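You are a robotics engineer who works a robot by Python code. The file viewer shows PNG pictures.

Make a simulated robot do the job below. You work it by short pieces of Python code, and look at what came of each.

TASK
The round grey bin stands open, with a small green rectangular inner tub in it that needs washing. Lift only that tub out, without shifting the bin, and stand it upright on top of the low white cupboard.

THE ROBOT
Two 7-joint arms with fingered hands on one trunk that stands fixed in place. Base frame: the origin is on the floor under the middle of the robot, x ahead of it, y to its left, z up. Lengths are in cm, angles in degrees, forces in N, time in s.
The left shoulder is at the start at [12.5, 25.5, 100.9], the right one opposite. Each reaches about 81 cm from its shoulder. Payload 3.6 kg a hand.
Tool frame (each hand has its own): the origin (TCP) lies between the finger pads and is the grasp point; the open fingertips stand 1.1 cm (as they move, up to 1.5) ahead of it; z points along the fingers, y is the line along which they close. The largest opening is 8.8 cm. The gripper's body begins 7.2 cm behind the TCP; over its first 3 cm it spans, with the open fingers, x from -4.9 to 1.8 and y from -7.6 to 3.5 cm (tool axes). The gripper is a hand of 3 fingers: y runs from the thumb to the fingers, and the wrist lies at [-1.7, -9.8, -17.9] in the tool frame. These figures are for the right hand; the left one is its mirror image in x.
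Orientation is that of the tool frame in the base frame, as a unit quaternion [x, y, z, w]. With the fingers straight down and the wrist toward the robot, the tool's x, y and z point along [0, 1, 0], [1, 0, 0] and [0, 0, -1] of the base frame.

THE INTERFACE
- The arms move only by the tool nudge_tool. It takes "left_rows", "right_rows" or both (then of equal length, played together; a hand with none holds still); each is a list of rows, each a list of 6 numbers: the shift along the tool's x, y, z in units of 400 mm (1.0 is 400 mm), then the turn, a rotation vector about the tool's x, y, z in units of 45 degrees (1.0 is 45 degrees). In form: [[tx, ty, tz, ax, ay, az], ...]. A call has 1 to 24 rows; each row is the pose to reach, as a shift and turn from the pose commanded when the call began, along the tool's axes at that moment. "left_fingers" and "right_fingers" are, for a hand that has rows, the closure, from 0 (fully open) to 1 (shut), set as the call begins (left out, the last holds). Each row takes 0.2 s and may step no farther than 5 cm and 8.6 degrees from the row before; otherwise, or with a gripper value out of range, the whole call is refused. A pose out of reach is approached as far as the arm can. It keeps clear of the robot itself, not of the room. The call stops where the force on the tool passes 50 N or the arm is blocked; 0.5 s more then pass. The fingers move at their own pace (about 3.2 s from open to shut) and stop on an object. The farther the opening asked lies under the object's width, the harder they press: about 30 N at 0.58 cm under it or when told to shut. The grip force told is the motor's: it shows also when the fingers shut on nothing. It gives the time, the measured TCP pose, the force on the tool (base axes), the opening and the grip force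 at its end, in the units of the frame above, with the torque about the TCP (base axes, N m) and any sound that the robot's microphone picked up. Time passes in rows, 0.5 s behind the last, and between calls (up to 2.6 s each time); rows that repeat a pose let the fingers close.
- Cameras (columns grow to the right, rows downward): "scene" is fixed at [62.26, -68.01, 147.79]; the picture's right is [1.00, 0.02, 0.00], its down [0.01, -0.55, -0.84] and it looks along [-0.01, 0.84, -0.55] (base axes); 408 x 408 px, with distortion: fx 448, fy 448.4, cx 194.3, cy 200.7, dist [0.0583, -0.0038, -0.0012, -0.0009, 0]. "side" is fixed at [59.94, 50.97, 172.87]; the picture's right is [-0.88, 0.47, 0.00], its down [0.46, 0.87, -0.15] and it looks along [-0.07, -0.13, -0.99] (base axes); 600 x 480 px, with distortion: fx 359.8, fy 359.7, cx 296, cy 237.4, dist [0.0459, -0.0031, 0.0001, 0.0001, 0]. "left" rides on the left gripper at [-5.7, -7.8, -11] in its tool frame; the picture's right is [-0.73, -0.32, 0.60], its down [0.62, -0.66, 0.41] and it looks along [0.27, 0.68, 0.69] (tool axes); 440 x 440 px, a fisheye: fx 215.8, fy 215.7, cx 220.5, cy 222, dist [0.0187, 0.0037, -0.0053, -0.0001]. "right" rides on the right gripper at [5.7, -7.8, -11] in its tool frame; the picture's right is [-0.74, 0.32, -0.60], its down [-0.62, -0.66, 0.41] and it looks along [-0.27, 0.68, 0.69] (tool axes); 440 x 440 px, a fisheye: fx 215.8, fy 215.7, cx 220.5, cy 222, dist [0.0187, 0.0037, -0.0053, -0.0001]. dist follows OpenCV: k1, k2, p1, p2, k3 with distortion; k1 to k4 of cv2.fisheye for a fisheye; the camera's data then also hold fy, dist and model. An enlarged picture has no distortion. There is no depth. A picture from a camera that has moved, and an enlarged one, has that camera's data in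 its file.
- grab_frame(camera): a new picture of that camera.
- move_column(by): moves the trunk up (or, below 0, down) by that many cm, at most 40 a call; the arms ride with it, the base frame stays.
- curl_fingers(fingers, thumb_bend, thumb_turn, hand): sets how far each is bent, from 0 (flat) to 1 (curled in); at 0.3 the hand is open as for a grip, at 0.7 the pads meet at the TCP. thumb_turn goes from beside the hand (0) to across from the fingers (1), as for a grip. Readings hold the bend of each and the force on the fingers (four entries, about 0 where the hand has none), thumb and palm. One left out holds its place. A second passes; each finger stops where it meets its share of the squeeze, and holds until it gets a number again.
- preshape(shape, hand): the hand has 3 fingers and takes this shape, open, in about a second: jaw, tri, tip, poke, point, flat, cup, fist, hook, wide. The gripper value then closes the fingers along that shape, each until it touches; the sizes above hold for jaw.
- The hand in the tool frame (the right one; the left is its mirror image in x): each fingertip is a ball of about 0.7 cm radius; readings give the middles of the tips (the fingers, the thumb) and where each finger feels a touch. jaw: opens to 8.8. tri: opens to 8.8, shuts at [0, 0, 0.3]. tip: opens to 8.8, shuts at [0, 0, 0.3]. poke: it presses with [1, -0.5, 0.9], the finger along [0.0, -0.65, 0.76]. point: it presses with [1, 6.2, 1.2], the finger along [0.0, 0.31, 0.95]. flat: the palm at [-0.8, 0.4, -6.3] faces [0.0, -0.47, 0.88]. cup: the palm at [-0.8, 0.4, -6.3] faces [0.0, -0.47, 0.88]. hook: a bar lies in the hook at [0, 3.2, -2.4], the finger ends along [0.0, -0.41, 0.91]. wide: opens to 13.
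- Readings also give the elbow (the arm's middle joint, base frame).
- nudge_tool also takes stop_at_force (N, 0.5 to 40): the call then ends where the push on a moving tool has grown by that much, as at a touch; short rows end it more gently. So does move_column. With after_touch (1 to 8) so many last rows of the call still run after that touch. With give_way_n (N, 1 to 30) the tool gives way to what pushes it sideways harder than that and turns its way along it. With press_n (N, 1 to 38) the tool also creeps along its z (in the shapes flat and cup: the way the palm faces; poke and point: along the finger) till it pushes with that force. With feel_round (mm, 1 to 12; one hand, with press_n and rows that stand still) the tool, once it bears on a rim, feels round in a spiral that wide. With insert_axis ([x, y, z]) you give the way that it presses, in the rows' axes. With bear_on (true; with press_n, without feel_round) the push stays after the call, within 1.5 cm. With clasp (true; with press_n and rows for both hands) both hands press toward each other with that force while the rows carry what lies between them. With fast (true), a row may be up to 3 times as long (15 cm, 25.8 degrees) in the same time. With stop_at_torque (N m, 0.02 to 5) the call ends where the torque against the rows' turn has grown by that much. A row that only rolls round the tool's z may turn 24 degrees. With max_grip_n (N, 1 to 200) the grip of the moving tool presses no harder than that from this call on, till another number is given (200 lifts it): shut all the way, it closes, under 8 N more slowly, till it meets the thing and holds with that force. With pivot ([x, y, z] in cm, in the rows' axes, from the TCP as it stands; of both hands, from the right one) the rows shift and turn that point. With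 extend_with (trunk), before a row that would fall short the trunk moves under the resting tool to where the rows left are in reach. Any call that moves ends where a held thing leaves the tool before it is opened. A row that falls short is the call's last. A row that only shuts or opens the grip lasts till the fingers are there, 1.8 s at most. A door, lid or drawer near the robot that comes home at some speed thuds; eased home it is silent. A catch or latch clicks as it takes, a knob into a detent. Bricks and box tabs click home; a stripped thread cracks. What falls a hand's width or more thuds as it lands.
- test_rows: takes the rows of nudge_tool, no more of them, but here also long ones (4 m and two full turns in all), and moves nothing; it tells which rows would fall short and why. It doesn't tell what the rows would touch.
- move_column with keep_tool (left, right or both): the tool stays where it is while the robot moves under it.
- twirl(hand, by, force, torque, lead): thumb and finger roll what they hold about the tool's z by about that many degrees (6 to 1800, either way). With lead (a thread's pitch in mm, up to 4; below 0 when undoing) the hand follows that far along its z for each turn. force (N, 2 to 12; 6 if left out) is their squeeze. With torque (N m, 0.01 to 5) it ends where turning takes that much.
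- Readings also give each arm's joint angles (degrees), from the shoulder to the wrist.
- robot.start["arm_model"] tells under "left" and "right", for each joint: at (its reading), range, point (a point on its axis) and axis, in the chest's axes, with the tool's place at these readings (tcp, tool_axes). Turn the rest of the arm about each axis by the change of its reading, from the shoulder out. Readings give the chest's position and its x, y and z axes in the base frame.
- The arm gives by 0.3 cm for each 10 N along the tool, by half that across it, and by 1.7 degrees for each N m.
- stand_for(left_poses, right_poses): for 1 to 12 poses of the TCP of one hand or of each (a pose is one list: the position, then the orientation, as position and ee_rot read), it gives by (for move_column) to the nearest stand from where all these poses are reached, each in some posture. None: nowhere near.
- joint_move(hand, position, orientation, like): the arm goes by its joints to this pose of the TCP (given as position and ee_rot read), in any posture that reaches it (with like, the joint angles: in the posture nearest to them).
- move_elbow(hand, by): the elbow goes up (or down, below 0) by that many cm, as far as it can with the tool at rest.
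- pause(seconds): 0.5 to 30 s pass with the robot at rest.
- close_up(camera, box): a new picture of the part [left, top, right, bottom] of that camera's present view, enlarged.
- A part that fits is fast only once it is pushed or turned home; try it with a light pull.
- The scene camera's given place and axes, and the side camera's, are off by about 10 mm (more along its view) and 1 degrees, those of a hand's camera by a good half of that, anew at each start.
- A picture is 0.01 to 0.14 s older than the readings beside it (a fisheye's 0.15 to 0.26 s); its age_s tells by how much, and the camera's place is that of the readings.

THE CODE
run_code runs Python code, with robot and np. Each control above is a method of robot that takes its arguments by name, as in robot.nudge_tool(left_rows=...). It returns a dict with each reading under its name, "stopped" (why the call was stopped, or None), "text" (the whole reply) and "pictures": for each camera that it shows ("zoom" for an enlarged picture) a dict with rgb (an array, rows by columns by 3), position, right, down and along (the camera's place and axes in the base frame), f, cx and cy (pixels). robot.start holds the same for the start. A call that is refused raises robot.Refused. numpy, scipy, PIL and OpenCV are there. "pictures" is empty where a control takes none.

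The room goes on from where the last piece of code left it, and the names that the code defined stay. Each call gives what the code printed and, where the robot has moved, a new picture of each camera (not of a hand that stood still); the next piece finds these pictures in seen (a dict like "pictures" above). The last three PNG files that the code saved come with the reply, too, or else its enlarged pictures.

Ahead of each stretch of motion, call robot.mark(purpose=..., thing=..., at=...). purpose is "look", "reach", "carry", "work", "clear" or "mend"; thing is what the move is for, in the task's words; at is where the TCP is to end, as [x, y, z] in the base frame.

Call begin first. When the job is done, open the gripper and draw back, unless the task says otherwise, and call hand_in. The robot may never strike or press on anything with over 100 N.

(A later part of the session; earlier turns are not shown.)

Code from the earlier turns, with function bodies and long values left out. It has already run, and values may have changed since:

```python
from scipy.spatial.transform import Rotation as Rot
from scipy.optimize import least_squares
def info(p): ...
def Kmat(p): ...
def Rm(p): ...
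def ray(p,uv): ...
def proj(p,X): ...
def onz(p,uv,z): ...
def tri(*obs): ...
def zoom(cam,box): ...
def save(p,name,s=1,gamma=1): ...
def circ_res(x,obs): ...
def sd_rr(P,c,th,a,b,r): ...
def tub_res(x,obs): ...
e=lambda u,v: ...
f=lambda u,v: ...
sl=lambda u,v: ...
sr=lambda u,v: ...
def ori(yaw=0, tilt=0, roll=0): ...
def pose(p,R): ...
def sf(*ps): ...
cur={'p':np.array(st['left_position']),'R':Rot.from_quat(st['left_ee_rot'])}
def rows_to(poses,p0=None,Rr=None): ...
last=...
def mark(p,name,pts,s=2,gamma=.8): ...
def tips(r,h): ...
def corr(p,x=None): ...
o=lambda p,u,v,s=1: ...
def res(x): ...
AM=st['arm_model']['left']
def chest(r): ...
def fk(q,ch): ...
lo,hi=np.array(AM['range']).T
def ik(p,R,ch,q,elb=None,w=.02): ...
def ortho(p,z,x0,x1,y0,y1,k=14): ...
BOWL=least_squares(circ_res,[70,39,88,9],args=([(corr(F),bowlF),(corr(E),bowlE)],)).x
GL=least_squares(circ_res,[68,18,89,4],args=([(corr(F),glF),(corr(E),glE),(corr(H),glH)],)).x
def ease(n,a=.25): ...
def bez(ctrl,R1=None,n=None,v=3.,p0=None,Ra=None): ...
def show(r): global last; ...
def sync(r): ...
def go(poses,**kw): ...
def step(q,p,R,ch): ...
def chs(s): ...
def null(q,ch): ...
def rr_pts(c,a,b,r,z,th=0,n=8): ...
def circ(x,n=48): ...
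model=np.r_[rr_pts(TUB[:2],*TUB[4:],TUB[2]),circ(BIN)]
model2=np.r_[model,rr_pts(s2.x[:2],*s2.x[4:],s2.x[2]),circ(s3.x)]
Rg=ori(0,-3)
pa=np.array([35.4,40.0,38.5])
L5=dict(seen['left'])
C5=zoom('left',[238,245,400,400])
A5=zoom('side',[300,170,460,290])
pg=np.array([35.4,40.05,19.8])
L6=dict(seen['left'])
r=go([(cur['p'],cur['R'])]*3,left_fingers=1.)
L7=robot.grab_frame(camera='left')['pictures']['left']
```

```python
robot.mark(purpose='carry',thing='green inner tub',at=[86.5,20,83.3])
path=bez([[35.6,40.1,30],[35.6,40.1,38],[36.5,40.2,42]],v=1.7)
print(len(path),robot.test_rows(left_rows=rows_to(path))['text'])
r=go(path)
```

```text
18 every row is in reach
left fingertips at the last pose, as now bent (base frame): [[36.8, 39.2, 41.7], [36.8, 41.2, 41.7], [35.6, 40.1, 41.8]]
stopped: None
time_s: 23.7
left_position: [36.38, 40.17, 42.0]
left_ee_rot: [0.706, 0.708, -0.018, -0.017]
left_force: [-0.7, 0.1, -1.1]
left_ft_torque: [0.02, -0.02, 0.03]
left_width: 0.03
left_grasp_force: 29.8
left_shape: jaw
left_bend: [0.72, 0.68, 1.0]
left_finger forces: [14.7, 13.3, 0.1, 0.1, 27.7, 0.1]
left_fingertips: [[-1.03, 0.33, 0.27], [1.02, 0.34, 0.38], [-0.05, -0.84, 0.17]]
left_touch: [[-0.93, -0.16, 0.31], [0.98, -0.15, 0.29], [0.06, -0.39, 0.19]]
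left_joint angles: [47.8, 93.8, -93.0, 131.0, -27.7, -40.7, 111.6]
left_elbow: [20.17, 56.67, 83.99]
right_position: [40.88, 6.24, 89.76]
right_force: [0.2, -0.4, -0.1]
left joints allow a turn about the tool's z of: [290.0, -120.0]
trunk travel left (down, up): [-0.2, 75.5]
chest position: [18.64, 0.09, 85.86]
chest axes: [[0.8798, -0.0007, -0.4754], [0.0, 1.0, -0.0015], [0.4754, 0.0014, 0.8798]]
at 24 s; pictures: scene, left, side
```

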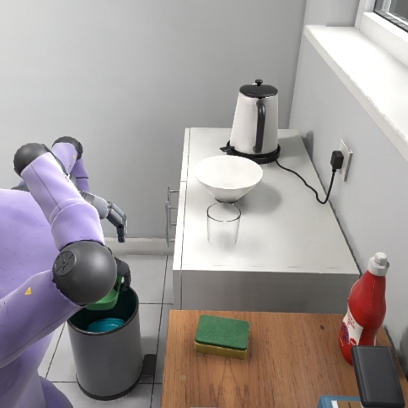

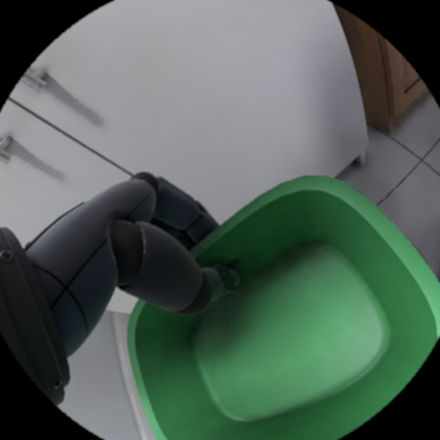

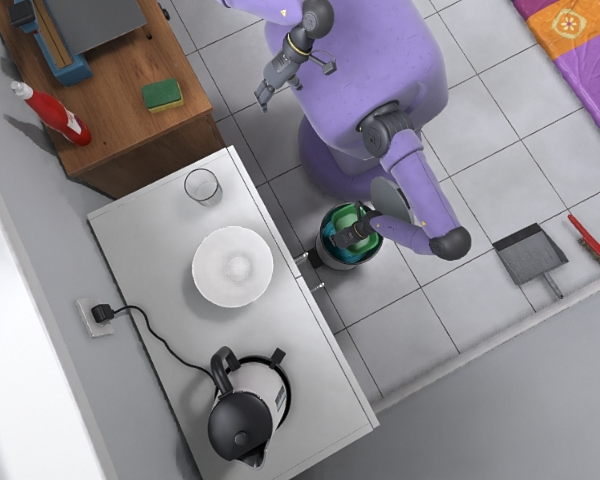

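```python
ch1=chest(last);q3=np.array(last['left_joint angles'])
tubT=Rg.inv().apply(np.r_[rr_pts([29.55,40.1],6.5,8.95,3.8,22.2),rr_pts([29.55,40.1],5.6,7.7,3.4,19.2),rr_pts([29.55,40.1],5.0,6.8,3,16.2)]-pg)
def clear(p,R):
    X=R.apply(tubT)+p
    def cyl(c): 
        dr=np.linalg.norm(X[:,:2]-c[:2],axis=1)-c[3];dz=X[:,2]-c[2]
        return np.min(np.where((dr<0)&(dz<0),np.maximum(dr,dz),np.hypot(np.maximum(dr,0),np.maximum(dz,0))))
    return np.array([cyl(GL),cyl(BOWL),X[:,2].min()])
def spline(keys,n):
    Kp=np.array(keys,float);d=np.r_[0,np.cumsum(np.linalg.norm(np.diff(Kp[:,:3],axis=0),axis=1))]
    from scipy.interpolate import PchipInterpolator
    cs=PchipInterpolator(d,Kp)
    return [(k[:3],ori(k[3],k[4])) for k in cs(ease(n,.14)*d[-1])]
keys=[[36.5,40.2,42,0,-3],[42,46.5,57,0,-3],[44,48.5,72,0,-3],[47,46,88,0,-3],[56,39,98.5,0,1],[68,29,101.5,0,7],[76,23.5,101.5,0,11]]
pathA=spline(keys,24)
q=q3.copy();pp=cur['p']
for p,R in pathA:
    q=step(q,p,R,ch1);a,b,P=fk(q,ch1);print(p,round(np.linalg.norm(p-pp),1),q.round(0),'elb',P[3].round(1),round(np.linalg.norm(a-p),2),clear(p,R));pp=p
print(robot.test_rows(left_rows=rows_to(pathA))['text'])
pathB=spline([keys[-1],[83,20,100,0,13],[86,19.3,94,0,9],[86.3,19.3,83.2,0,-1.5]],12)
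for p,R in pathB:
    q=step(q,p,R,ch1);a,b,P=fk(q,ch1);print(p,round(np.linalg.norm(p-pp),1),q.round(0),'elb',P[3].round(1),round(np.linalg.norm(a-p),2),clear(p,R));pp=p
print(robot.test_rows(left_rows=rows_to(pathA[1::2]+pathB))['text'])
```

```text
[36.77 40.52 42.53] 0.7 [ 48.  95. -92. 131. -26. -39. 111.] elb [20.1 56.7 84.7] 0.0 [30.79 23.01 38.93]
[37.56 41.44 44.14] 2.0 [ 49.  98. -90. 132. -23. -36. 109.] elb [19.6 56.7 86.4] 0.0 [30.54 22.2  40.54]
[38.8  42.89 46.88] 3.3 [ 51. 103. -87. 133. -16. -31. 105.] elb [18.6 56.4 89.1] 0.0 [30.24 20.91 43.28]
[40.26 44.58 50.67] 4.4 [ 50. 110. -80. 134.  -6. -25.  99.] elb [17.6 55.7 92.7] 0.0 [29.96 19.46 47.07]
[41.45 45.91 54.58] 4.3 [ 47. 117. -71. 135.   3. -19.  95.] elb [17.2 54.4 96.5] 0.0 [29.81 18.37 50.98]
[42.29 46.83 58.61] 4.2 [ 43. 125. -64. 136.  10. -13.  94.] elb [ 17.2  52.5 100.6] 0.01 [29.75 17.62 55.01]
[42.88 47.62 62.85] 4.3 [ 41. 134. -59. 136.  15.  -6.  96.] elb [ 17.3  49.6 104.8] 0.01 [29.83 17.13 59.25]
[43.37 48.22 67.2 ] 4.4 [ 39. 143. -56. 135.  19.   2.  98.] elb [ 17.3  46.  108.5] 0.01 [29.88 16.72 63.6 ]
[43.93 48.5  71.52] 4.4 [ 38. 147. -53. 133.  20.  11. 102.] elb [ 17.6  44.3 109.9] 2.4 [29.67 16.22 67.92]
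[44.57 48.31 75.89] 4.4 [ 39. 147. -50. 131.  15.  19. 113.] elb [ 17.1  44.3 110. ] 5.6 [29.08 15.56 72.29]
[45.24 47.72 80.36] 4.6 [ 44. 147. -45. 128.   3.  27. 130.] elb [ 15.3  44.1 109.8] 6.59 [28.2  14.81 76.76]
[46.05 46.87 84.62] 4.4 [ 50. 147. -38. 123. -13.  35. 149.] elb [ 13.   43.9 109.4] 5.28 [27.02 13.89 81.02]
[47.13 45.89 88.37] 4.0 [ 54. 147. -30. 118. -26.  44. 164.] elb [ 11.4  43.6 109.1] 2.79 [25.62 12.92 84.76]
[49.02 44.41 91.92] 4.3 [ 53. 147. -21. 113. -31.  51. 172.] elb [ 11.7  43.2 109.5] 1.07 [23.79 12.01 88.21]
[51.69 42.37 95.24] 4.7 [ 48. 147. -14. 107. -29.  52. 172.] elb [ 14.   43.  110.3] 1.42 [21.66  9.93 91.28]
[54.67 40.06 97.76] 4.5 [ 43. 147.  -8. 102. -26.  52. 172.] elb [ 16.4  42.7 111. ] 2.04 [18.9   8.6  93.53]
[57.61 37.68 99.19] 4.0 [ 37. 147.  -4.  98. -23.  51. 172.] elb [ 18.8  42.5 111.3] 2.83 [15.79  7.86 94.7 ]
[ 60.79  34.95 100.32] 4.3 [ 32. 147.  -0.  95. -21.  48. 172.] elb [ 21.2  42.4 111.4] 4.05 [12.69  8.23 95.54]
[ 64.17  32.06 101.14] 4.5 [ 27. 147.   2.  91. -19.  45. 172.] elb [ 23.6  42.3 111.3] 5.91 [10.08  8.49 96.05]
[ 67.62  29.28 101.5 ] 4.4 [ 22. 147.   4.  88. -16.  41. 172.] elb [ 25.9  42.2 110.9] 8.38 [ 8.5   8.12 96.1 ]
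[ 71.12  26.74 101.5 ] 4.3 [ 17. 147.   5.  85. -13.  37. 172.] elb [ 28.1  42.2 110.3] 11.43 [ 7.27  7.53 95.8 ]
[ 73.81  24.92 101.5 ] 3.2 [ 13. 147.   5.  83. -11.  34. 172.] elb [ 29.6  42.2 109.8] 14.19 [ 6.57  7.25 95.57]
[ 75.45  23.85 101.5 ] 2.0 [ 11. 147.   4.  82.  -9.  32. 172.] elb [ 30.5  42.2 109.4] 16.04 [ 6.37  7.13 95.43]
[ 76.   23.5 101.5] 0.7 [ 11. 147.   4.  81.  -8.  32. 172.] elb [ 30.8  42.2 109.3] 16.69 [ 6.33  7.1  95.38]
left hand would fall short: row 13, 14, 15, 16, 17, 18, 19, 20, 21, 22, 23, 24 (row 13: joint 2, 7 at its end (1 is at the shoulder); short by 1.1 cm and 1.0 degrees; another posture of the arm reaches the last pose; with extend_with the robot looks for a place from which the rows are in reach)
left fingertips at the last pose, as now bent (base frame): [[76.3, 22.5, 101.3], [76.3, 24.5, 101.3], [75.1, 23.4, 101.1]]
[ 76.8   23.05 101.48] 0.9 [ 10. 147.   4.  81.  -7.  31. 172.] elb [ 31.3  42.2 109.1] 17.61 [ 6.23  7.03 95.29]
[ 79.05  21.82 101.26] 2.6 [  7. 147.   3.  79.  -5.  29. 172.] elb [ 32.4  42.2 108.5] 20.28 [ 5.84  6.81 94.9 ]
[ 81.21  20.71 100.74] 2.5 [  4. 147.   2.  77.  -3.  27. 172.] elb [ 33.6  42.3 107.8] 22.91 [ 5.25  6.66 94.31]
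[ 82.93  20.02 100.04] 2.0 [  1. 147.   1.  76.  -1.  26. 172.] elb [ 34.5  42.3 107.2] 24.89 [ 4.89  6.56 93.59]
[84.38 19.64 98.52] 2.1 [ -1. 147.   1.  75.   1.  25. 172.] elb [ 35.5  42.3 106.5] 26.3 [ 4.51  6.07 92.19]
[85.57 19.38 96.02] 2.8 [ -4. 147.   0.  75.   2.  24. 172.] elb [ 36.6  42.4 105.7] 27.24 [ 4.38  5.51 89.98]
[86.03 19.3  93.53] 2.5 [ -6. 147.   0.  76.   2.  23. 172.] elb [ 37.3  42.4 105. ] 27.33 [ 3.77  4.86 87.81]
[86.14 19.3  91.18] 2.4 [ -8. 147.   0.  76.   2.  23. 172.] elb [ 38.   42.4 104.5] 27.17 [ 3.21  4.19 85.81]
[86.23 19.3  88.76] 2.4 [-10. 147.   0.  76.   2.  23. 172.] elb [ 38.6  42.4 103.8] 27.08 [ 2.26  2.94 83.79]
[86.28 19.3  86.27] 2.5 [-12. 147.   0.  76.   2.  24. 172.] elb [ 39.3  42.4 103.1] 27.06 [ 2.3   2.63 81.76]
[86.3  19.3  83.98] 2.3 [-15. 147.   1.  75.   1.  25. 172.] elb [ 40.   42.3 102.3] 27.08 [ 2.39  2.68 79.93]
[86.3 19.3 83.2] 0.8 [-15. 147.   1.  75.   1.  25. 172.] elb [ 40.3  42.3 102.1] 27.03 [ 2.42  2.69 79.32]
left hand would fall short: row 12, 13, 14, 15, 16, 17, 18, 19, 20, 21, 22, 23, 24 (row 12: joint 2 at its end (1 is at the shoulder); short by 1.7 cm and 1.0 degrees; another posture of the arm reaches the last pose; with extend_with the robot looks for a place from which the rows are in reach)
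left fingertips at the last pose, as now bent (base frame): [[86.6, 18.3, 82.9], [86.6, 20.3, 82.9], [85.4, 19.2, 83.0]]
at 24 s; pictures: scene, side
```

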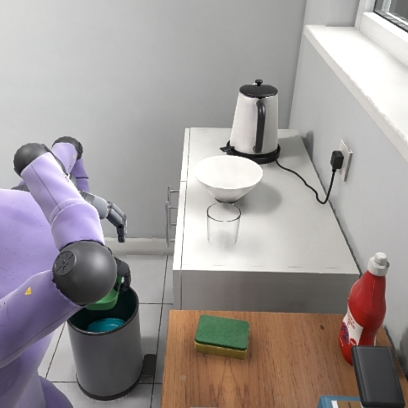

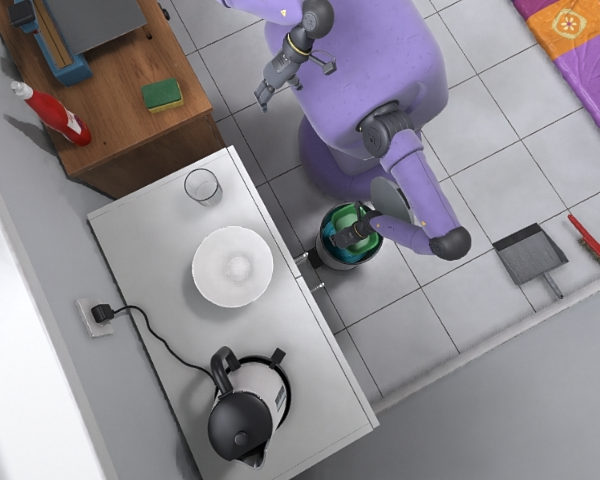

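```python
handT=np.array([[x,y,z] for x in(-2,4.7) for y,z in [(3.8,-3),(3.8,-6),(1,-10),(1.5,1)]]+[[-7.7,-10.3,-13],[-5.7,-7.8,-11]])
def box_d(X,a,b): 
    d=np.maximum(np.array(a)-X,X-np.array(b));return (np.linalg.norm(np.maximum(d,0),axis=1)+np.minimum(d.max(1),0)).min()
def evalpath(qa,qb,verbose=False,n=17):
    out=[]
    for s_ in np.linspace(0,1,n):
        p,R,P=fk(qa+(qb-qa)*s_,ch1);X=R.apply(np.r_[tubT,handT])+p
        cup=min(box_d(X,[56.3,7,0],[99,88,79.7]),box_d(X,[51.8,42,60],[57,52.6,75.5]),box_d(X,[60,28,79],[80,48,88.5]))
        lid=box_d(X,[13,27.5,35],[17.6,52.5,60.5])
        tilt=np.degrees(np.arccos(np.clip((R*Rg.inv()).apply([0,0,1])[2],-1,1)))
        ua=np.linspace(P[1],P[3],8);fa=np.linspace(P[3],P[5],8)[:6];Xt=X[:len(tubT)]
        self_=np.linalg.norm(Xt[:,None]-np.r_[ua,fa][None],axis=2).min()-6
        out.append([cup,lid,self_,X[:,2].min()-34.4,-tilt])
        if verbose: print(p,'elb',P[3].round(1),'rot',(R*Rg.inv()).as_rotvec(degrees=True).round(0),np.array(out[-1]))
    return np.min(out,0)
resl=[]
for z in (70,80,88,97):
  for x in (34,39,44):
    for y in (46,54,62):
      for j1 in (100,120,140):
        for j2 in (105,120,135):
            pt=np.array([x,y,z])
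            def rr(v):
                q=np.r_[j1,v];a,b,P=fk(q,ch1)
                return list(a-pt)+list((b*Rg.inv()).as_rotvec(degrees=True)*.3)
            if j2!=120: continue
            so=least_squares(rr,[120,-70,125,60,-70,35],bounds=(lo[1:]+3,hi[1:]-3))
            if np.linalg.norm(so.fun)<.05:
                q=np.r_[j1,so.x];resl.append((pt,q,evalpath(q3,q)))
for pt,q,ev in resl:
    if ev[0]>3.5: print(pt,q.round(0),ev)
```

```text
[34 54 70] [100. 143. -80. 130. 111. -47. -18.] [  9.25   6.11  11.79   4.22 -24.41]
[34 54 70] [120. 141. -83. 130. 101. -64. -12.] [  5.85   6.29   9.57   4.22 -26.53]
[34 62 70] [100. 137. -81. 111. 119. -52. -33.] [ 10.38   6.29  11.45   4.22 -30.95]
[34 62 70] [120. 135. -84. 111. 106. -66. -26.] [  7.45   6.29   9.57   4.22 -32.44]
[34 62 70] [140. 134. -88. 111.  95. -81. -23.] [  4.96   6.29   7.22   4.22 -35.57]
[39 54 70] [100. 133. -77. 127. 104. -48.  -7.] [  6.31   6.29  11.54   4.22 -21.3 ]
[39 54 70] [120. 131. -84. 127.  96. -63.  -4.] [  3.97   6.29   9.65   4.22 -23.65]
[39 62 70] [100. 128. -78. 109. 113. -52. -24.] [  8.32   6.29  11.28   4.22 -28.25]
[39 62 70] [120. 127. -85. 109. 102. -65. -20.] [  5.93   6.29   9.59   4.22 -29.94]
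[39 62 70] [140. 126. -91. 109.  93. -77. -18.] [  4.49   6.29   7.9    4.22 -32.92]
[44 62 70] [100. 120. -76. 105. 108. -53. -18.] [  6.05   6.29  10.98   4.11 -26.45]
[44 62 70] [120. 118. -85. 105.  99. -64. -15.] [  4.38   6.29   9.63   4.19 -28.08]
[34 54 80] [100. 143. -60. 124. 121. -64. -16.] [  6.15   6.29   9.3    4.22 -26.71]
[34 62 80] [100. 136. -63. 106. 122. -69. -27.] [  7.4    6.29   9.01   4.22 -33.36]
[34 62 80] [120. 129. -65. 106. 109. -84. -20.] [  4.32   6.29   6.38   4.22 -34.  ]
[39 54 80] [100. 132. -57. 121. 114. -66.  -6.] [  3.51   6.29   9.     4.22 -23.97]
[39 62 80] [100. 127. -60. 104. 116. -70. -20.] [  5.7    6.29   8.68   4.22 -30.99]
[34 54 88] [100. 137. -44. 115. 125. -80. -11.] [  4.17   6.29   6.91   4.22 -28.62]
[34 62 88] [100. 130. -47.  97. 120. -85. -22.] [  5.31   6.29   5.79   4.22 -35.47]
at 24 s; pictures: none, as the robot has not moved
```

```python
import time
AX=np.array(AM['axis']);AX/=np.linalg.norm(AX,axis=1)[:,None];PT=np.array(AM['point']);AT=np.array(AM['at']);TA=Rot.from_matrix(np.array(AM['tool_axes']).T).as_matrix();TC=np.array(AM['tcp'])
SK=np.array([[[0,-a[2],a[1]],[a[2],0,-a[0]],[-a[1],a[0],0]] for a in AX]);SK2=SK@SK;I3=np.eye(3)
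def fkj(q,ch):
    t,Rr=ch;th=np.radians(q-AT);Rs=I3+np.sin(th)[:,None,None]*SK+(1-np.cos(th))[:,None,None]*SK2
    P=np.empty((7,3));Ax=np.empty((7,3))
    for i in range(7):
        P[i]=Rr@PT[i]+t;Ax[i]=Rr@AX[i];Rr=Rr@Rs[i];t=P[i]-Rr@PT[i]
    p=Rr@TC+t
    return p,Rr@TA,P,np.r_[np.cross(Ax,p-P).T,Ax.T*20]*np.pi/180
def fstep(q,p,Rmx,ch):
    for _ in range(5):
        a,b,P,Jm=fkj(q,ch);M=Rmx@b.T;e=np.r_[p-a,10*np.array([M[2,1]-M[1,2],M[0,2]-M[2,0],M[1,0]-M[0,1]])]
        if e@e<.004:break
        q=np.clip(q+Jm.T@np.linalg.solve(Jm@Jm.T+1e-4*np.eye(6),e),lo,hi)
    return q,np.sqrt(e@e),P
def sim(q,path,verbose=False):
    worst=0;mar=99;trav=0
    for p,R in path:
        qn,e_,P=fstep(q,p,R.as_matrix(),ch1);trav+=np.abs(qn-q).max();q=qn;worst=max(worst,e_);mar=min(mar,np.minimum(q-lo,hi-q).min())
        if verbose: print(p.round(1),q.round(0),'elb',P[3].round(1),round(e_,2),clear(p,R).round(1))
        if worst>2 and not verbose:break
    return q,worst,mar,trav,P[3]
rng=np.random.default_rng(0);found=[];t0=time.time();N=0
while time.time()-t0<25:
    N+=1
    ym=rng.uniform(46,72);yaw=rng.uniform(-40,70);xm=rng.uniform(34,45)
    f1,f3,g1,g3=rng.uniform(.3,1,4)
    ks=[[36.5,40.2,42,0,-3],[36.5+(xm-36.5)*.8,40+(ym-40)*f1,rng.uniform(44,57),yaw*g1,-3],[xm,ym,70,yaw,-3],[xm+4,42+(ym-42)*f3,90,yaw*g3,-3],[57,36+(ym-42)*f3*.5,99,yaw*g3*.6,1],[68,29,101.5,yaw*g3*.2,7],[76,23.5,101.5,0,11]]
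    q,w_,m_,tv,el=sim(q3,spline(ks,24)+pathB)
    if w_<.5: found.append((ks,q,m_,tv,el,[ym,yaw,xm,f1,f3,g1,g3,ks[1][2]]))
print(N,len(found))
for ks,q,m_,tv,el,par in sorted(found,key=lambda a:-a[2])[:25]: print(np.array(par),q.round(0),round(m_),round(tv),el.round(1))
```

```text
3663 0
at 24 s; pictures: none, as the robot has not moved
```

```python
for j4 in (2,5,11,20,30,40):
    q=q3.copy();q[3]=j4;P=fkj(q,ch1)[2];print(j4,np.linalg.norm(P[5]-P[1]))
for el in ([50,35,93],[50,30,100],[50,30,88]):
    qe,e_=ik(*pathB[-1],ch1,np.array([130,5,-90,35,90,-70,90.]),np.array(el));print('place',qe,e_,fk(qe,ch1)[2][3])
    sim(qe,(pathA+pathB)[::-2],True)
```

```text
2 60.08485986567533
5 60.18944121079559
11 60.27500859876074
20 60.09414670486909
30 59.45950158648423
40 58.37312648991758
place [133.33  10.91 -86.98  31.63  80.   -72.55  21.75] 0.01153999510104081 [50.15 28.42 93.4 ]
[86.3 19.3 83.2] [133.  11. -87.  32.  80. -73.  22.] elb [50.2 28.4 93.4] 0.01 [ 2.4  2.7 79.3]
[86.3 19.3 86.3] [136.  12. -87.  34.  79. -72.  23.] elb [49.7 29.1 94.7] 0.0 [ 2.3  2.6 81.8]
[86.1 19.3 91.2] [140.  12. -86.  35.  78. -72.  24.] elb [48.9 29.3 96.8] 0.01 [ 3.2  4.2 85.8]
[85.6 19.4 96. ] [144.  12. -86.  33.  78. -72.  23.] elb [48.  28.9 98.8] 0.01 [ 4.4  5.5 90. ]
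[ 82.9  20.  100. ] [148.  17. -85.  44.  78. -75.  27.] elb [ 46.6  31.9 100.6] 0.03 [ 4.9  6.6 93.6]
[ 79.   21.8 101.3] [151.  26. -85.  58.  78. -80.  32.] elb [ 44.8  36.2 101.1] 0.02 [ 5.8  6.8 94.9]
[ 76.   23.5 101.5] [152.  31. -84.  66.  80. -83.  35.] elb [ 43.3  39.  101.1] 0.0 [ 6.3  7.1 95.4]
[ 73.8  24.9 101.5] [153.  35. -84.  71.  81. -86.  36.] elb [ 42.2  41.  100.9] 0.0 [ 6.6  7.3 95.6]
[ 67.6  29.3 101.5] [156.  46. -82.  83.  85. -93.  37.] elb [ 38.7  45.7 100. ] 0.01 [ 8.5  8.1 96.1]
[ 60.8  34.9 100.3] [ 159.   58.  -80.   93.   91. -100.   35.] elb [34.1 50.4 97.7] 0.01 [12.7  8.2 95.5]
[54.7 40.1 97.8] [ 160.   71.  -79.  102.   95. -105.   32.] elb [29.4 53.9 94.3] 0.01 [18.9  8.6 93.5]
[49.  44.4 91.9] [ 159.   86.  -79.  113.   97. -106.   28.] elb [23.5 56.3 88.8] 0.03 [23.8 12.  88.2]
[46.  46.9 84.6] [ 155.  101.  -82.  123.   95. -100.   22.] elb [17.3 56.6 83.5] 0.04 [27.  13.9 81. ]
[44.6 48.3 75.9] [150. 115. -91. 130.  89. -87.  16.] elb [11.3 54.9 79.5] 0.06 [29.1 15.6 72.3]
[43.4 48.2 67.2] [ 146.  124. -104.  135.   78.  -74.   12.] elb [ 6.9 52.7 77.3] 0.04 [29.9 16.7 63.6]
[42.3 46.8 58.6] [ 143.  129. -121.  136.   64.  -60.   12.] elb [ 4.6 51.1 76.1] 0.03 [29.7 17.6 55. ]
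[40.3 44.6 50.7] [ 144.  133. -139.  135.   48.  -49.   15.] elb [ 3.2 49.5 74.4] 0.03 [30.  19.5 47.1]
[37.6 41.4 44.1] [ 147.  140. -147.  132.   33.  -43.   16.] elb [ 1.3 46.7 72. ] 6.36 [30.5 22.2 40.5]
place [ 144.06    7.19 -131.2    31.55  123.37  -60.68   19.03] 0.00634416380561616 [49.03 27.11 97.  ]
[86.3 19.3 83.2] [ 144.    7. -131.   32.  123.  -61.   19.] elb [49.  27.1 97. ] 0.01 [ 2.4  2.7 79.3]
[86.3 19.3 86.3] [ 148.    8. -131.   34.  123.  -59.   21.] elb [48.2 27.6 98.7] 0.0 [ 2.3  2.6 81.8]
[86.1 19.3 91.2] [ 152.    8. -131.   35.  122.  -58.   21.] elb [ 47.1  27.8 100.8] 0.01 [ 3.2  4.2 85.8]
[85.6 19.4 96. ] [ 156.    8. -131.   33.  122.  -59.   20.] elb [ 46.1  27.6 102.5] 0.01 [ 4.4  5.5 90. ]
[ 82.9  20.  100. ] [ 163.   12. -132.   44.  120.  -58.   24.] elb [ 43.3  29.9 105.7] 0.04 [ 4.9  6.6 93.6]
[ 79.   21.8 101.3] [ 170.   19. -132.   58.  118.  -58.   29.] elb [ 40.3  33.5 107.6] 1.28 [ 5.8  6.8 94.9]
[ 76.   23.5 101.5] [ 170.   25. -130.   67.  114.  -61.   32.] elb [ 39.6  36.7 106.9] 5.6 [ 6.3  7.1 95.4]
[ 73.8  24.9 101.5] [ 170.   31. -124.   72.  108.  -66.   34.] elb [ 38.7  39.3 106.1] 5.86 [ 6.6  7.3 95.6]
[ 67.6  29.3 101.5] [ 170.   45. -112.   84.  101.  -78.   36.] elb [ 36.   45.3 103.3] 6.62 [ 8.5  8.1 96.1]
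[ 60.8  34.9 100.3] [ 170.   58. -100.   93.   98.  -92.   34.] elb [32.2 50.5 99.5] 3.4 [12.7  8.2 95.5]
[54.7 40.1 97.8] [ 170.   71.  -92.  102.   97. -101.   31.] elb [28.2 53.9 95.2] 1.15 [18.9  8.6 93.5]
[49.  44.4 91.9] [ 170.   86.  -90.  113.   98. -105.   28.] elb [23.2 56.3 89. ] 0.15 [23.8 12.  88.2]
[46.  46.9 84.6] [ 168.  101.  -93.  123.   94. -102.   22.] elb [18.2 56.6 82.7] 0.03 [27.  13.9 81. ]
[44.6 48.3 75.9] [ 163.  115. -100.  130.   86.  -93.   15.] elb [12.8 54.8 77.2] 0.06 [29.1 15.6 72.3]
[43.4 48.2 67.2] [ 159.  127. -111.  135.   76.  -82.   10.] elb [ 8.2 52.  73.7] 0.05 [29.9 16.7 63.6]
[42.3 46.8 58.6] [ 156.  135. -126.  136.   63.  -70.    7.] elb [ 5.  49.3 71.5] 0.03 [29.7 17.6 55. ]
[40.3 44.6 50.7] [ 154.  142. -140.  135.   50.  -59.    5.] elb [ 2.5 46.1 69.5] 0.02 [30.  19.5 47.1]
[37.6 41.4 44.1] [ 153.  147. -147.  132.   38.  -49.    4.] elb [ 0.7 43.7 68.7] 5.2 [30.5 22.2 40.5]
place [124.66   7.59 -51.14  31.54  46.79 -81.41  17.15] 0.006419047008391411 [50.91 27.25 90.44]
[86.3 19.3 83.2] [125.   8. -51.  32.  47. -81.  17.] elb [50.9 27.2 90.4] 0.01 [ 2.4  2.7 79.3]
[86.3 19.3 86.3] [126.   9. -51.  34.  46. -82.  18.] elb [50.7 27.8 91.4] 0.0 [ 2.3  2.6 81.8]
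[86.1 19.3 91.2] [130.   9. -50.  35.  46. -81.  18.] elb [50.2 27.9 93.5] 0.01 [ 3.2  4.2 85.8]
[85.6 19.4 96. ] [135.   8. -50.  33.  45. -81.  18.] elb [49.4 27.6 95.8] 0.01 [ 4.4  5.5 90. ]
[ 82.9  20.  100. ] [136.  12. -49.  44.  46. -87.  21.] elb [48.9 29.9 96.4] 0.03 [ 4.9  6.6 93.6]
[ 79.   21.8 101.3] [135.  19. -47.  58.  48. -95.  25.] elb [48.5 33.5 95.5] 0.02 [ 5.8  6.8 94.9]
[ 76.   23.5 101.5] [ 134.   23.  -46.   66.   50. -101.   26.] elb [47.9 35.9 94.9] 0.0 [ 6.3  7.1 95.4]
[ 73.8  24.9 101.5] [ 133.   27.  -44.   71.   52. -105.   27.] elb [47.4 37.6 94.4] 0.0 [ 6.6  7.3 95.6]
[ 67.6  29.3 101.5] [ 132.   35.  -40.   83.   59. -115.   29.] elb [45.4 41.9 93.4] 0.01 [ 8.5  8.1 96.1]
[ 60.8  34.9 100.3] [ 132.   49.  -40.   93.   72. -115.   32.] elb [41.  47.5 92.4] 2.38 [12.7  8.2 95.5]
[54.7 40.1 97.8] [ 131.   64.  -41.  102.   84. -115.   32.] elb [34.8 52.5 90.7] 2.09 [18.9  8.6 93.5]
[49.  44.4 91.9] [ 120.   84.  -37.  113.   95. -110.   28.] elb [25.1 56.2 87.6] 0.0 [23.8 12.  88.2]
[46.  46.9 84.6] [108. 107. -44. 123. 102. -86.  20.] elb [13.2 55.8 88.5] 0.0 [27.  13.9 81. ]
[44.6 48.3 75.9] [106. 120. -63. 130.  97. -66.  15.] elb [ 7.5 53.8 89.1] 0.0 [29.1 15.6 72.3]
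[43.4 48.2 67.2] [104. 123. -81. 135.  84. -49.  16.] elb [ 6.  53.1 89.1] 0.04 [29.9 16.7 63.6]
[42.3 46.8 58.6] [ 102.  120. -100.  136.   62.  -37.   28.] elb [ 7.3 53.8 88.2] 0.0 [29.7 17.6 55. ]
[40.3 44.6 50.7] [ 109.  115. -123.  135.   31.  -31.   48.] elb [ 9.  54.7 85.3] 0.0 [30.  19.5 47.1]
[37.6 41.4 44.1] [ 123.  111. -147.  132.    2.  -32.   70.] elb [10.5 55.  81.8] 3.99 [30.5 22.2 40.5]
at 24 s; pictures: none, as the robot has not moved
```

```python
opts=[]
for x,y,z in [(39,44,54),(39,46,58),(41,46,58),(39,46,63),(41,47,63),(39,47,68)]:
  for j1 in (95,105,115,125):
    pt=np.array([x,y,z],float)
    def rr(v):
        a,b,P,_=fkj(np.r_[j1,v],ch1)
        return list(a-pt)+list((Rot.from_matrix(b)*Rg.inv()).as_rotvec(degrees=True)*.3)
    so=least_squares(rr,[120,-100,135,62,-37,28],bounds=(lo[1:]+3,hi[1:]-3))
    if np.linalg.norm(so.fun)>.05: continue
    q=np.r_[j1,so.x]
    ks=[[x,y,z,0,-3],[44,47,77,0,-3],[48,45,90,0,0],[56,39,99,0,5],[68,29,101.5,0,9],[76,23.5,101.5,0,11]]
    qe,w_,m_,tv,el=sim(q,spline(ks,22)+pathB)
    print(pt,q.round(0),evalpath(q3,q).round(1),'|',qe.round(0),round(w_,1),round(m_),el.round(1));opts.append((pt,q,ks))
```

```text
[39. 44. 54.] [  95.  119. -109.  140.   33.  -30.   51.] [ 8.7  6.3 15.   4.2 -7.2] | [ 16. 147.  27.  85. 130. -54.  26.] 2.4 0 [ 28.   41.3 110.9]
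[39. 44. 54.] [ 105.  121. -115.  140.   39.  -33.   42.] [ 8.7  6.3 14.5  4.2 -9.2] | [  6. 147.  40.  78. 120. -59.  31.] 2.0 0 [ 32.3  40.8 109.5]
[39. 44. 54.] [ 115.  124. -121.  140.   44.  -37.   34.] [  8.7   6.3  13.8   4.2 -11.7] | [126.   9. -59.  32.  55. -80.  19.] 1.8 0 [50.8 27.7 91.1]
[39. 44. 54.] [ 125.  128. -126.  140.   48.  -43.   26.] [  8.7   6.3  13.1   4.2 -14.8] | [127.   9. -63.  32.  58. -79.  19.] 0.0 1 [50.7 27.9 91.4]
[39. 46. 58.] [  95.  125. -100.  140.   56.  -30.   32.] [  8.7   6.3  14.5   4.2 -10.2] | [  6. 147.  39.  78. 121. -58.  31.] 2.8 0 [ 32.2  40.9 109.5]
[39. 46. 58.] [ 105.  126. -105.  140.   59.  -36.   26.] [  8.6   6.3  13.8   4.2 -12.1] | [126.   9. -59.  32.  54. -80.  19.] 1.8 0 [50.8 27.7 91.1]
[39. 46. 58.] [ 115.  128. -110.  140.   62.  -42.   20.] [  8.4   6.3  13.1   4.2 -14.5] | [127.   9. -60.  32.  55. -79.  19.] 0.7 0 [50.8 27.7 91.1]
[39. 46. 58.] [ 125.  131. -115.  140.   63.  -48.   16.] [  8.1   6.3  12.3   4.2 -17.3] | [128.  10. -67.  32.  61. -78.  20.] 0.1 3 [50.6 28.  91.7]
[41. 46. 58.] [ 95. 121. -98. 138.  56. -32.  35.] [ 6.7  6.3 14.3  4.2 -9.5] | [  6. 147.  40.  78. 120. -58.  31.] 2.5 0 [ 32.4  40.8 109.5]
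[41. 46. 58.] [ 105.  122. -104.  138.   58.  -37.   29.] [  6.7   6.3  13.7   4.2 -11.2] | [126.   9. -59.  32.  54. -80.  19.] 1.9 0 [50.8 27.7 91.1]
[41. 46. 58.] [ 115.  124. -109.  139.   60.  -42.   24.] [  6.7   6.3  13.    4.2 -13.3] | [127.   9. -60.  32.  55. -79.  19.] 0.5 0 [50.7 27.7 91.1]
[41. 46. 58.] [ 125.  126. -115.  139.   62.  -48.   20.] [  6.7   6.3  12.3   4.2 -15.8] | [128.  10. -67.  32.  62. -78.  20.] 0.1 4 [50.6 28.  91.7]
[41. 47. 63.] [ 95. 126. -87. 139.  74. -37.  22.] [  6.3   6.3  13.5   4.2 -11.8] | [  4. 147.  43.  77. 118. -60.  32.] 2.1 0 [ 33.1  40.7 109.2]
[41. 47. 63.] [105. 126. -92. 139.  74. -43.  19.] [  5.8   6.3  12.8   4.2 -13.4] | [127.   9. -60.  32.  55. -80.  19.] 1.8 0 [50.8 27.7 91.1]
[41. 47. 63.] [115. 127. -97. 139.  74. -49.  17.] [  5.4   6.3  12.    4.2 -15.2] | [127.   9. -61.  32.  56. -79.  19.] 0.4 0 [50.7 27.7 91.1]
[41. 47. 63.] [ 125.  128. -102.  139.   74.  -55.   15.] [  5.    6.3  11.1   4.2 -17.4] | [128.  10. -68.  32.  62. -78.  20.] 0.1 4 [50.6 28.  91.7]
at 24 s; pictures: none, as the robot has not moved
```

```python
pt=np.array([41,46,58.])
ql,e_=ik(pt,Rg,ch1,np.array([131,127.5,-118,139,63,-52,17.]));print(ql,e_)
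ev=evalpath(q3,ql,True,9);print(ev)
if ev[:4].min()>4:
    robot.mark(purpose='carry',thing='green inner tub',at=[86.3,19.3,83.2])
    r=robot.joint_move(hand='left',position=pt.tolist(),orientation=Rg.as_quat().tolist(),like=ql.tolist());show(r);sync(r)
```

```text
[ 131.19  127.92 -117.63  138.5    62.24  -51.85   17.04] 1.6623284356276742e-05
[36.26 39.98 42.27] elb [20.2 56.7 84.3] rot [ 0. -0.  0.] [15.95  6.29 16.79  4.22 -0.27]
[38.73 43.99 44.71] elb [19.1 56.7 86.3] rot [ 8. -1.  1.] [12.73  8.62 16.09  5.75 -7.56]
[40.18 47.35 47.38] elb [17.2 56.5 87.7] rot [13. -0.  3.] [  9.74   9.95  15.35   7.86 -13.13]
[40.75 49.83 49.96] elb [14.9 56.1 88.5] rot [17.  1.  5.] [  7.89  10.46  14.6   10.2  -16.54]
[40.69 51.26 52.19] elb [12.3 55.5 88.5] rot [17.  3.  7.] [  7.1   10.49  13.87  12.42 -17.61]
[40.37 51.56 53.97] elb [ 9.6 54.8 87.6] rot [16.  4.  8.] [  6.73  10.23  13.19  14.42 -16.34]
[40.15 50.71 55.37] elb [ 7.1 53.9 85.8] rot [12.  4.  7.] [  6.84  10.    12.57  16.22 -12.84]
[40.31 48.8  56.6 ] elb [ 5.1 52.8 83.2] rot [7. 3. 5.] [ 6.9  10.16 12.09 18.   -7.32]
[41. 46. 58.] elb [ 3.7 51.6 79.9] rot [-0.  0. -0.] [ 6.69 11.05 11.77 20.   -0.  ]
[  6.69   6.29  11.77   4.22 -17.61]
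stopped: None
time_s: 27.5
left_position: [40.97, 46.02, 58.13]
left_ee_rot: [0.707, 0.706, -0.018, -0.018]
left_force: [-0.4, 0.7, -1.0]
left_ft_torque: [0.0, -0.04, -0.02]
left_width: 0.03
left_grasp_force: 30.0
left_shape: jaw
left_bend: [0.72, 0.68, 1.0]
left_finger forces: [14.8, 13.4, 0.0, 0.0, 28.2, 0.0]
left_fingertips: [[-1.03, 0.33, 0.27], [1.02, 0.34, 0.38], [-0.05, -0.84, 0.17]]
left_touch: [[-0.96, -0.13, 0.36], [1.03, -0.06, 0.28], [-0.05, -0.37, 0.15]]
left_joint angles: [124.1, 126.3, -114.2, 138.9, 61.5, -47.4, 20.0]
left_elbow: [4.04, 52.33, 82.44]
right_position: [40.83, 6.25, 89.78]
right_force: [0.1, 0.3, -0.8]
trunk travel left (down, up): [-0.2, 75.5]
chest position: [18.36, 0.19, 86.18]
chest axes: [[0.8813, -0.0007, -0.4725], [0.0, 1.0, -0.0015], [0.4725, 0.0014, 0.8813]]
at 27 s; pictures: scene, left, side
```

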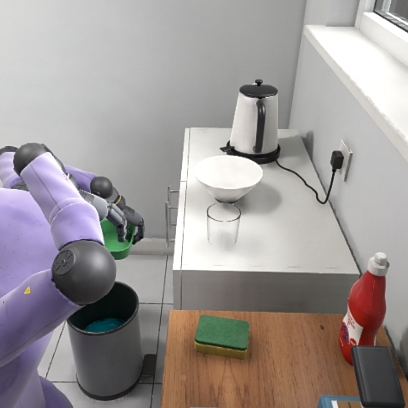

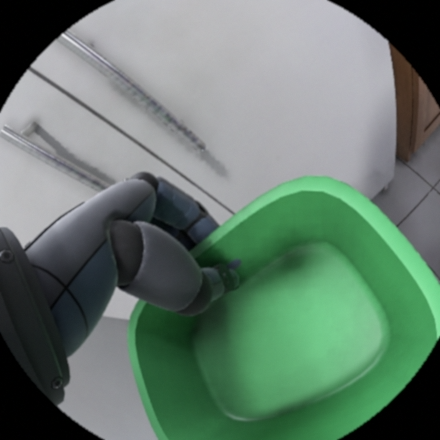

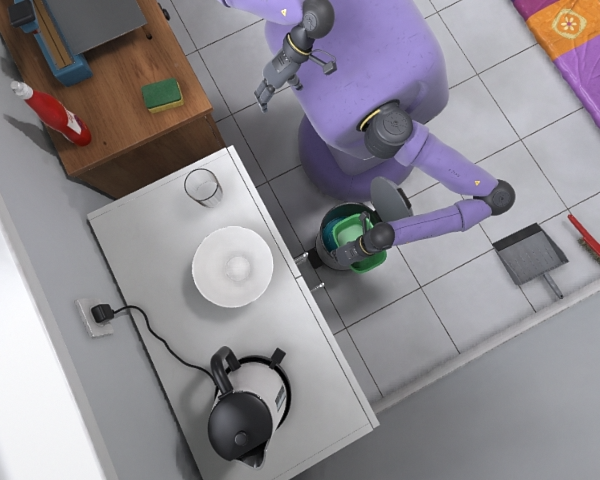

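```python
cur['p'],cur['R']=pt.copy(),Rg
q4=np.array(last['left_joint angles']);ch1=chest(last)
B4=zoom('scene',[85,200,155,270]);B4['cam']='scene'
Rl=Rot.from_quat(last['left_ee_rot']);pl=np.array(last['left_position'])
mark(corr(B4),'a.png',Rl.apply(np.r_[tubT[:36],tubT[72:]])+pl,2.2)
A4=zoom('side',[315,205,405,285]);A4['cam']='side'
mark(corr(A4),'b.png',Rl.apply(tubT[:36])+pl,1.6)
ks=[[41,46,58,0,-3],[44,47,77,0,-3],[48,45,90,0,0],[56,39,99,0,5],[68,29,101.5,0,9],[77,22.5,101.5,0,12],[83,19.8,100,0,13]]
pathA=spline(ks,24)
pathB=spline([ks[-1],[85.8,19.3,94,0,9],[86.2,19.3,83.2,0,-1.5]],10)
sim(q4,pathA+pathB,True)
print(np.linalg.norm(np.diff([p for p,R in pathA],axis=0),axis=1).max())
print(robot.test_rows(left_rows=rows_to(pathA))['text'])
print(robot.test_rows(left_rows=rows_to(pathA[1::2]+pathB))['text'])
```

```text
[41.  46.1 58.6] [ 124.  125. -114.  138.   62.  -48.   20.] elb [ 4.2 52.5 82.5] 0.01 [30.2 18.8 55. ]
[41.2 46.3 60.3] [ 124.  126. -109.  139.   66.  -51.   19.] elb [ 4.1 52.5 82.8] 0.0 [30.3 18.6 56.7]
[41.5 46.6 63.2] [ 124.  126. -103.  139.   72.  -55.   17.] elb [ 4.1 52.5 83.1] 0.0 [30.2 18.3 59.6]
[42.1 46.9 67.1] [125. 124. -94. 139.  80. -61.  16.] elb [ 4.7 52.9 83.4] 0.0 [29.9 17.8 63.5]
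[42.8 47.  70.9] [126. 122. -86. 137.  86. -68.  17.] elb [ 6.  53.5 83.7] 0.0 [29.5 17.2 67.3]
[43.5 47.  74.6] [127. 118. -79. 135.  91. -75.  18.] elb [ 7.8 54.4 84. ] 0.0 [28.9 16.4 71. ]
[44.3 47.  78.4] [128. 113. -72. 131.  95. -81.  19.] elb [10.1 55.3 84.6] 0.0 [28.3 15.6 74.8]
[45.2 46.6 82.3] [130. 107. -65. 127.  97. -88.  21.] elb [12.9 56.  85.3] 0.0 [27.4 14.7 78.5]
[46.4 46.  86. ] [131. 101. -60. 123.  98. -94.  24.] elb [16.2 56.6 86.1] 0.0 [26.2 13.5 82.1]
[47.7 45.2 89.4] [ 132.   94.  -55.  119.   97. -100.   26.] elb [19.9 56.8 87.1] 0.0 [24.9 12.6 85.3]
[49.5 44.  92.6] [ 134.   86.  -53.  114.   95. -105.   29.] elb [23.7 56.4 88.4] 0.0 [23.5 11.6 88.2]
[51.7 42.3 95.6] [ 136.   77.  -51.  109.   92. -109.   31.] elb [27.8 55.4 90. ] 0.0 [21.8  9.8 91. ]
[54.3 40.3 98. ] [ 139.   70.  -52.  105.   88. -110.   32.] elb [31.3 54.  91.7] 0.0 [19.2  8.8 93.1]
[56.9 38.3 99.3] [ 140.   64.  -53.  101.   84. -110.   33.] elb [33.9 52.5 92.9] 0.0 [16.5  8.2 94.2]
[ 59.7  35.9 100.2] [ 140.   58.  -54.   98.   81. -108.   34.] elb [36.3 50.7 94. ] 0.0 [13.7  8.2 94.9]
[ 62.7  33.4 101. ] [ 141.   52.  -56.   93.   77. -107.   35.] elb [38.6 48.7 95. ] 0.0 [11.1  8.4 95.5]
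[ 65.8  30.8 101.4] [ 141.   47.  -58.   88.   74. -104.   35.] elb [40.7 46.4 95.8] 0.0 [ 9.1  8.1 95.7]
[ 68.8  28.4 101.5] [ 141.   41.  -60.   83.   70. -101.   35.] elb [42.4 44.2 96.4] 0.0 [ 7.9  7.6 95.7]
[ 71.9  26.  101.5] [140.  36. -61.  77.  67. -98.  35.] elb [44.  41.7 97. ] 0.0 [ 6.8  7.2 95.5]
[ 75.1  23.7 101.5] [141.  30. -63.  69.  65. -94.  33.] elb [45.4 38.9 97.5] 0.0 [ 6.2  7.  95.3]
[ 78.3  21.8 101.4] [141.  24. -64.  59.  62. -89.  30.] elb [46.6 35.7 98.1] 0.0 [ 6.  7. 95.]
[ 80.9  20.6 100.7] [141.  19. -65.  51.  61. -85.  28.] elb [47.3 33.2 98.3] 0.0 [ 5.3  6.7 94.3]
[ 82.5  20.  100.2] [141.  16. -66.  45.  60. -82.  25.] elb [47.7 31.5 98.4] 0.0 [ 4.9  6.6 93.7]
[ 83.   19.8 100. ] [141.  15. -66.  43.  60. -81.  24.] elb [47.8 30.9 98.4] 0.02 [ 4.9  6.7 93.5]
[83.4 19.7 99.4] [140.  14. -66.  41.  60. -81.  24.] elb [48.  30.6 98.2] 0.01 [ 4.6  6.3 93. ]
[84.5 19.5 97.6] [139.  13. -66.  38.  60. -79.  23.] elb [48.4 29.7 97.6] 0.06 [ 4.1  5.7 91.4]
[85.4 19.4 95.8] [138.  11. -66.  35.  60. -77.  21.] elb [48.7 28.8 97.1] 0.06 [ 4.1  5.4 89.8]
[85.8 19.3 93.9] [136.  11. -67.  34.  60. -77.  21.] elb [49.  28.6 96.3] 0.03 [ 3.7  5.  88.2]
[85.9 19.3 92. ] [135.  11. -67.  35.  61. -77.  22.] elb [49.3 28.8 95.4] 0.03 [ 3.3  4.3 86.5]
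[86.  19.3 90.1] [133.  11. -67.  35.  61. -77.  22.] elb [49.6 28.9 94.5] 0.03 [ 2.5  3.5 84.9]
[86.1 19.3 88.1] [131.  11. -67.  35.  61. -77.  22.] elb [49.8 28.8 93.7] 0.03 [ 2.1  2.7 83.2]
[86.2 19.3 86. ] [130.  11. -68.  34.  61. -77.  21.] elb [50.1 28.6 92.9] 0.03 [ 2.2  2.6 81.6]
[86.2 19.3 84. ] [128.  10. -68.  32.  62. -77.  20.] elb [50.3 28.2 92.2] 0.04 [ 2.3  2.6 79.9]
[86.2 19.3 83.2] [128.   9. -68.  31.  62. -77.  20.] elb [50.4 27.8 92. ] 0.01 [ 2.3  2.6 79.3]
4.164662343912427
every row is in reach
left fingertips at the last pose, as now bent (base frame): [[83.4, 18.8, 99.8], [83.4, 20.8, 99.8], [82.2, 19.7, 99.6]]
every row is in reach
left fingertips at the last pose, as now bent (base frame): [[86.5, 18.3, 82.9], [86.5, 20.3, 82.9], [85.3, 19.2, 83.0]]
at 27 s; pictures: scene, side, a.png, b.png
```

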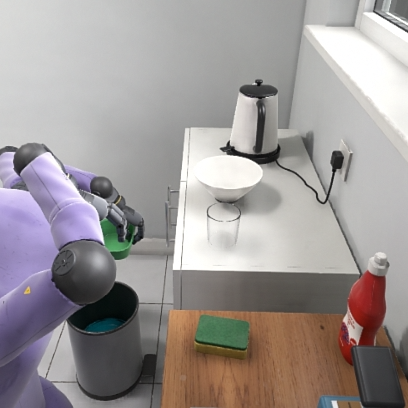

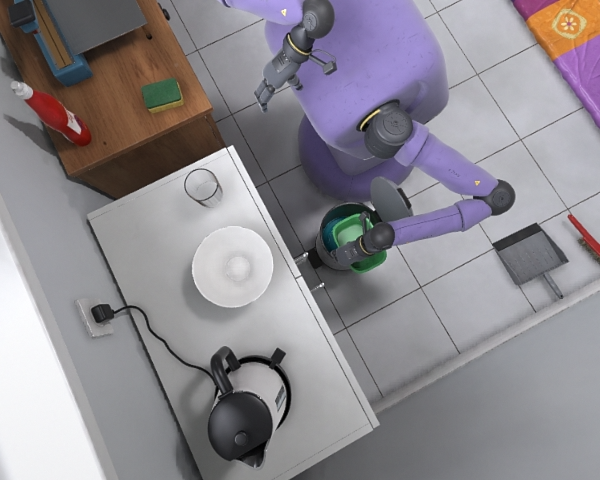

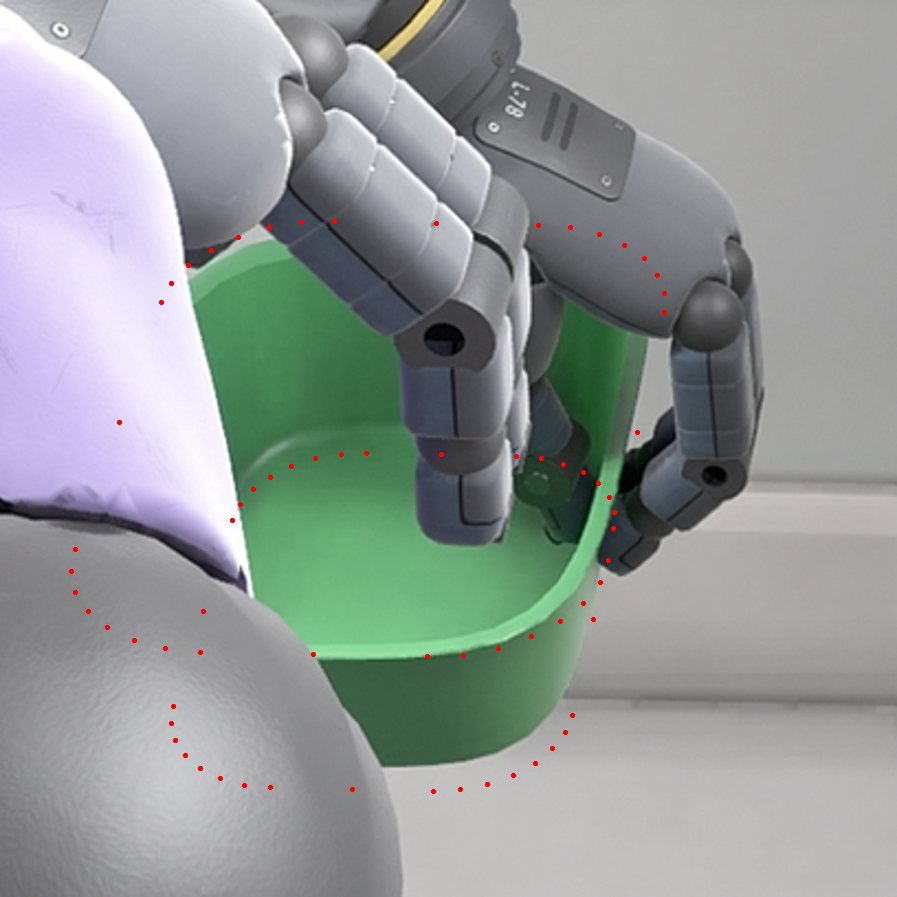

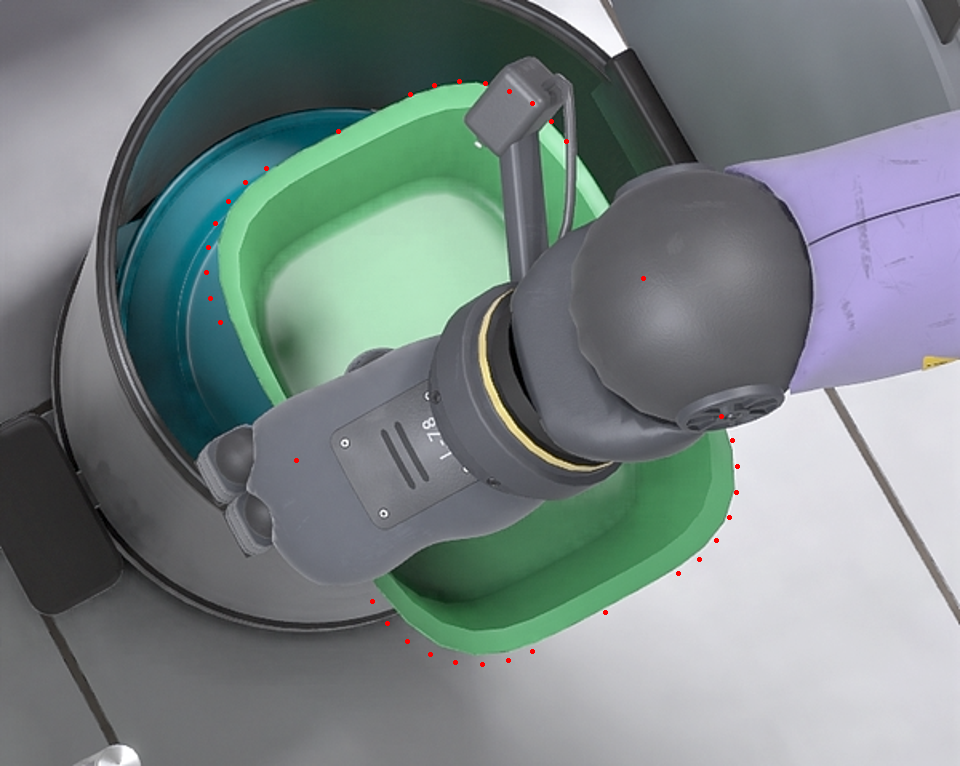

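```python
robot.mark(purpose='carry',thing='green inner tub',at=[86.2,19.3,82.6])
r=go(pathA)
```

```text
stopped: None
time_s: 33.2
left_position: [83.12, 19.85, 100.05]
left_ee_rot: [0.703, 0.702, 0.079, 0.08]
left_force: [-0.7, 0.1, -0.7]
left_ft_torque: [0.0, -0.05, -0.01]
left_width: 0.03
left_grasp_force: 30.0
left_shape: jaw
left_bend: [0.72, 0.68, 1.0]
left_finger forces: [14.9, 13.6, 0.0, 0.1, 28.4, 0.0]
left_fingertips: [[-1.03, 0.33, 0.27], [1.02, 0.34, 0.38], [-0.05, -0.84, 0.17]]
left_touch: [[-0.9, -0.2, 0.25], [1.02, -0.14, 0.26], [0.04, -0.4, 0.19]]
left_joint angles: [142.1, 15.5, -67.7, 43.5, 62.3, -81.5, 25.1]
left_elbow: [47.77, 31.15, 98.74]
right_position: [40.88, 6.21, 89.76]
right_force: [-0.1, 0.6, 0.0]
left joints allow a turn about the tool's z of: [30.0, -40.0]
trunk travel left (down, up): [-0.2, 75.5]
chest position: [18.65, 0.18, 85.97]
chest axes: [[0.8799, -0.0004, -0.4752], [0.0, 1.0, -0.0007], [0.4752, 0.0006, 0.8799]]
at 33 s; pictures: scene, left, side
```

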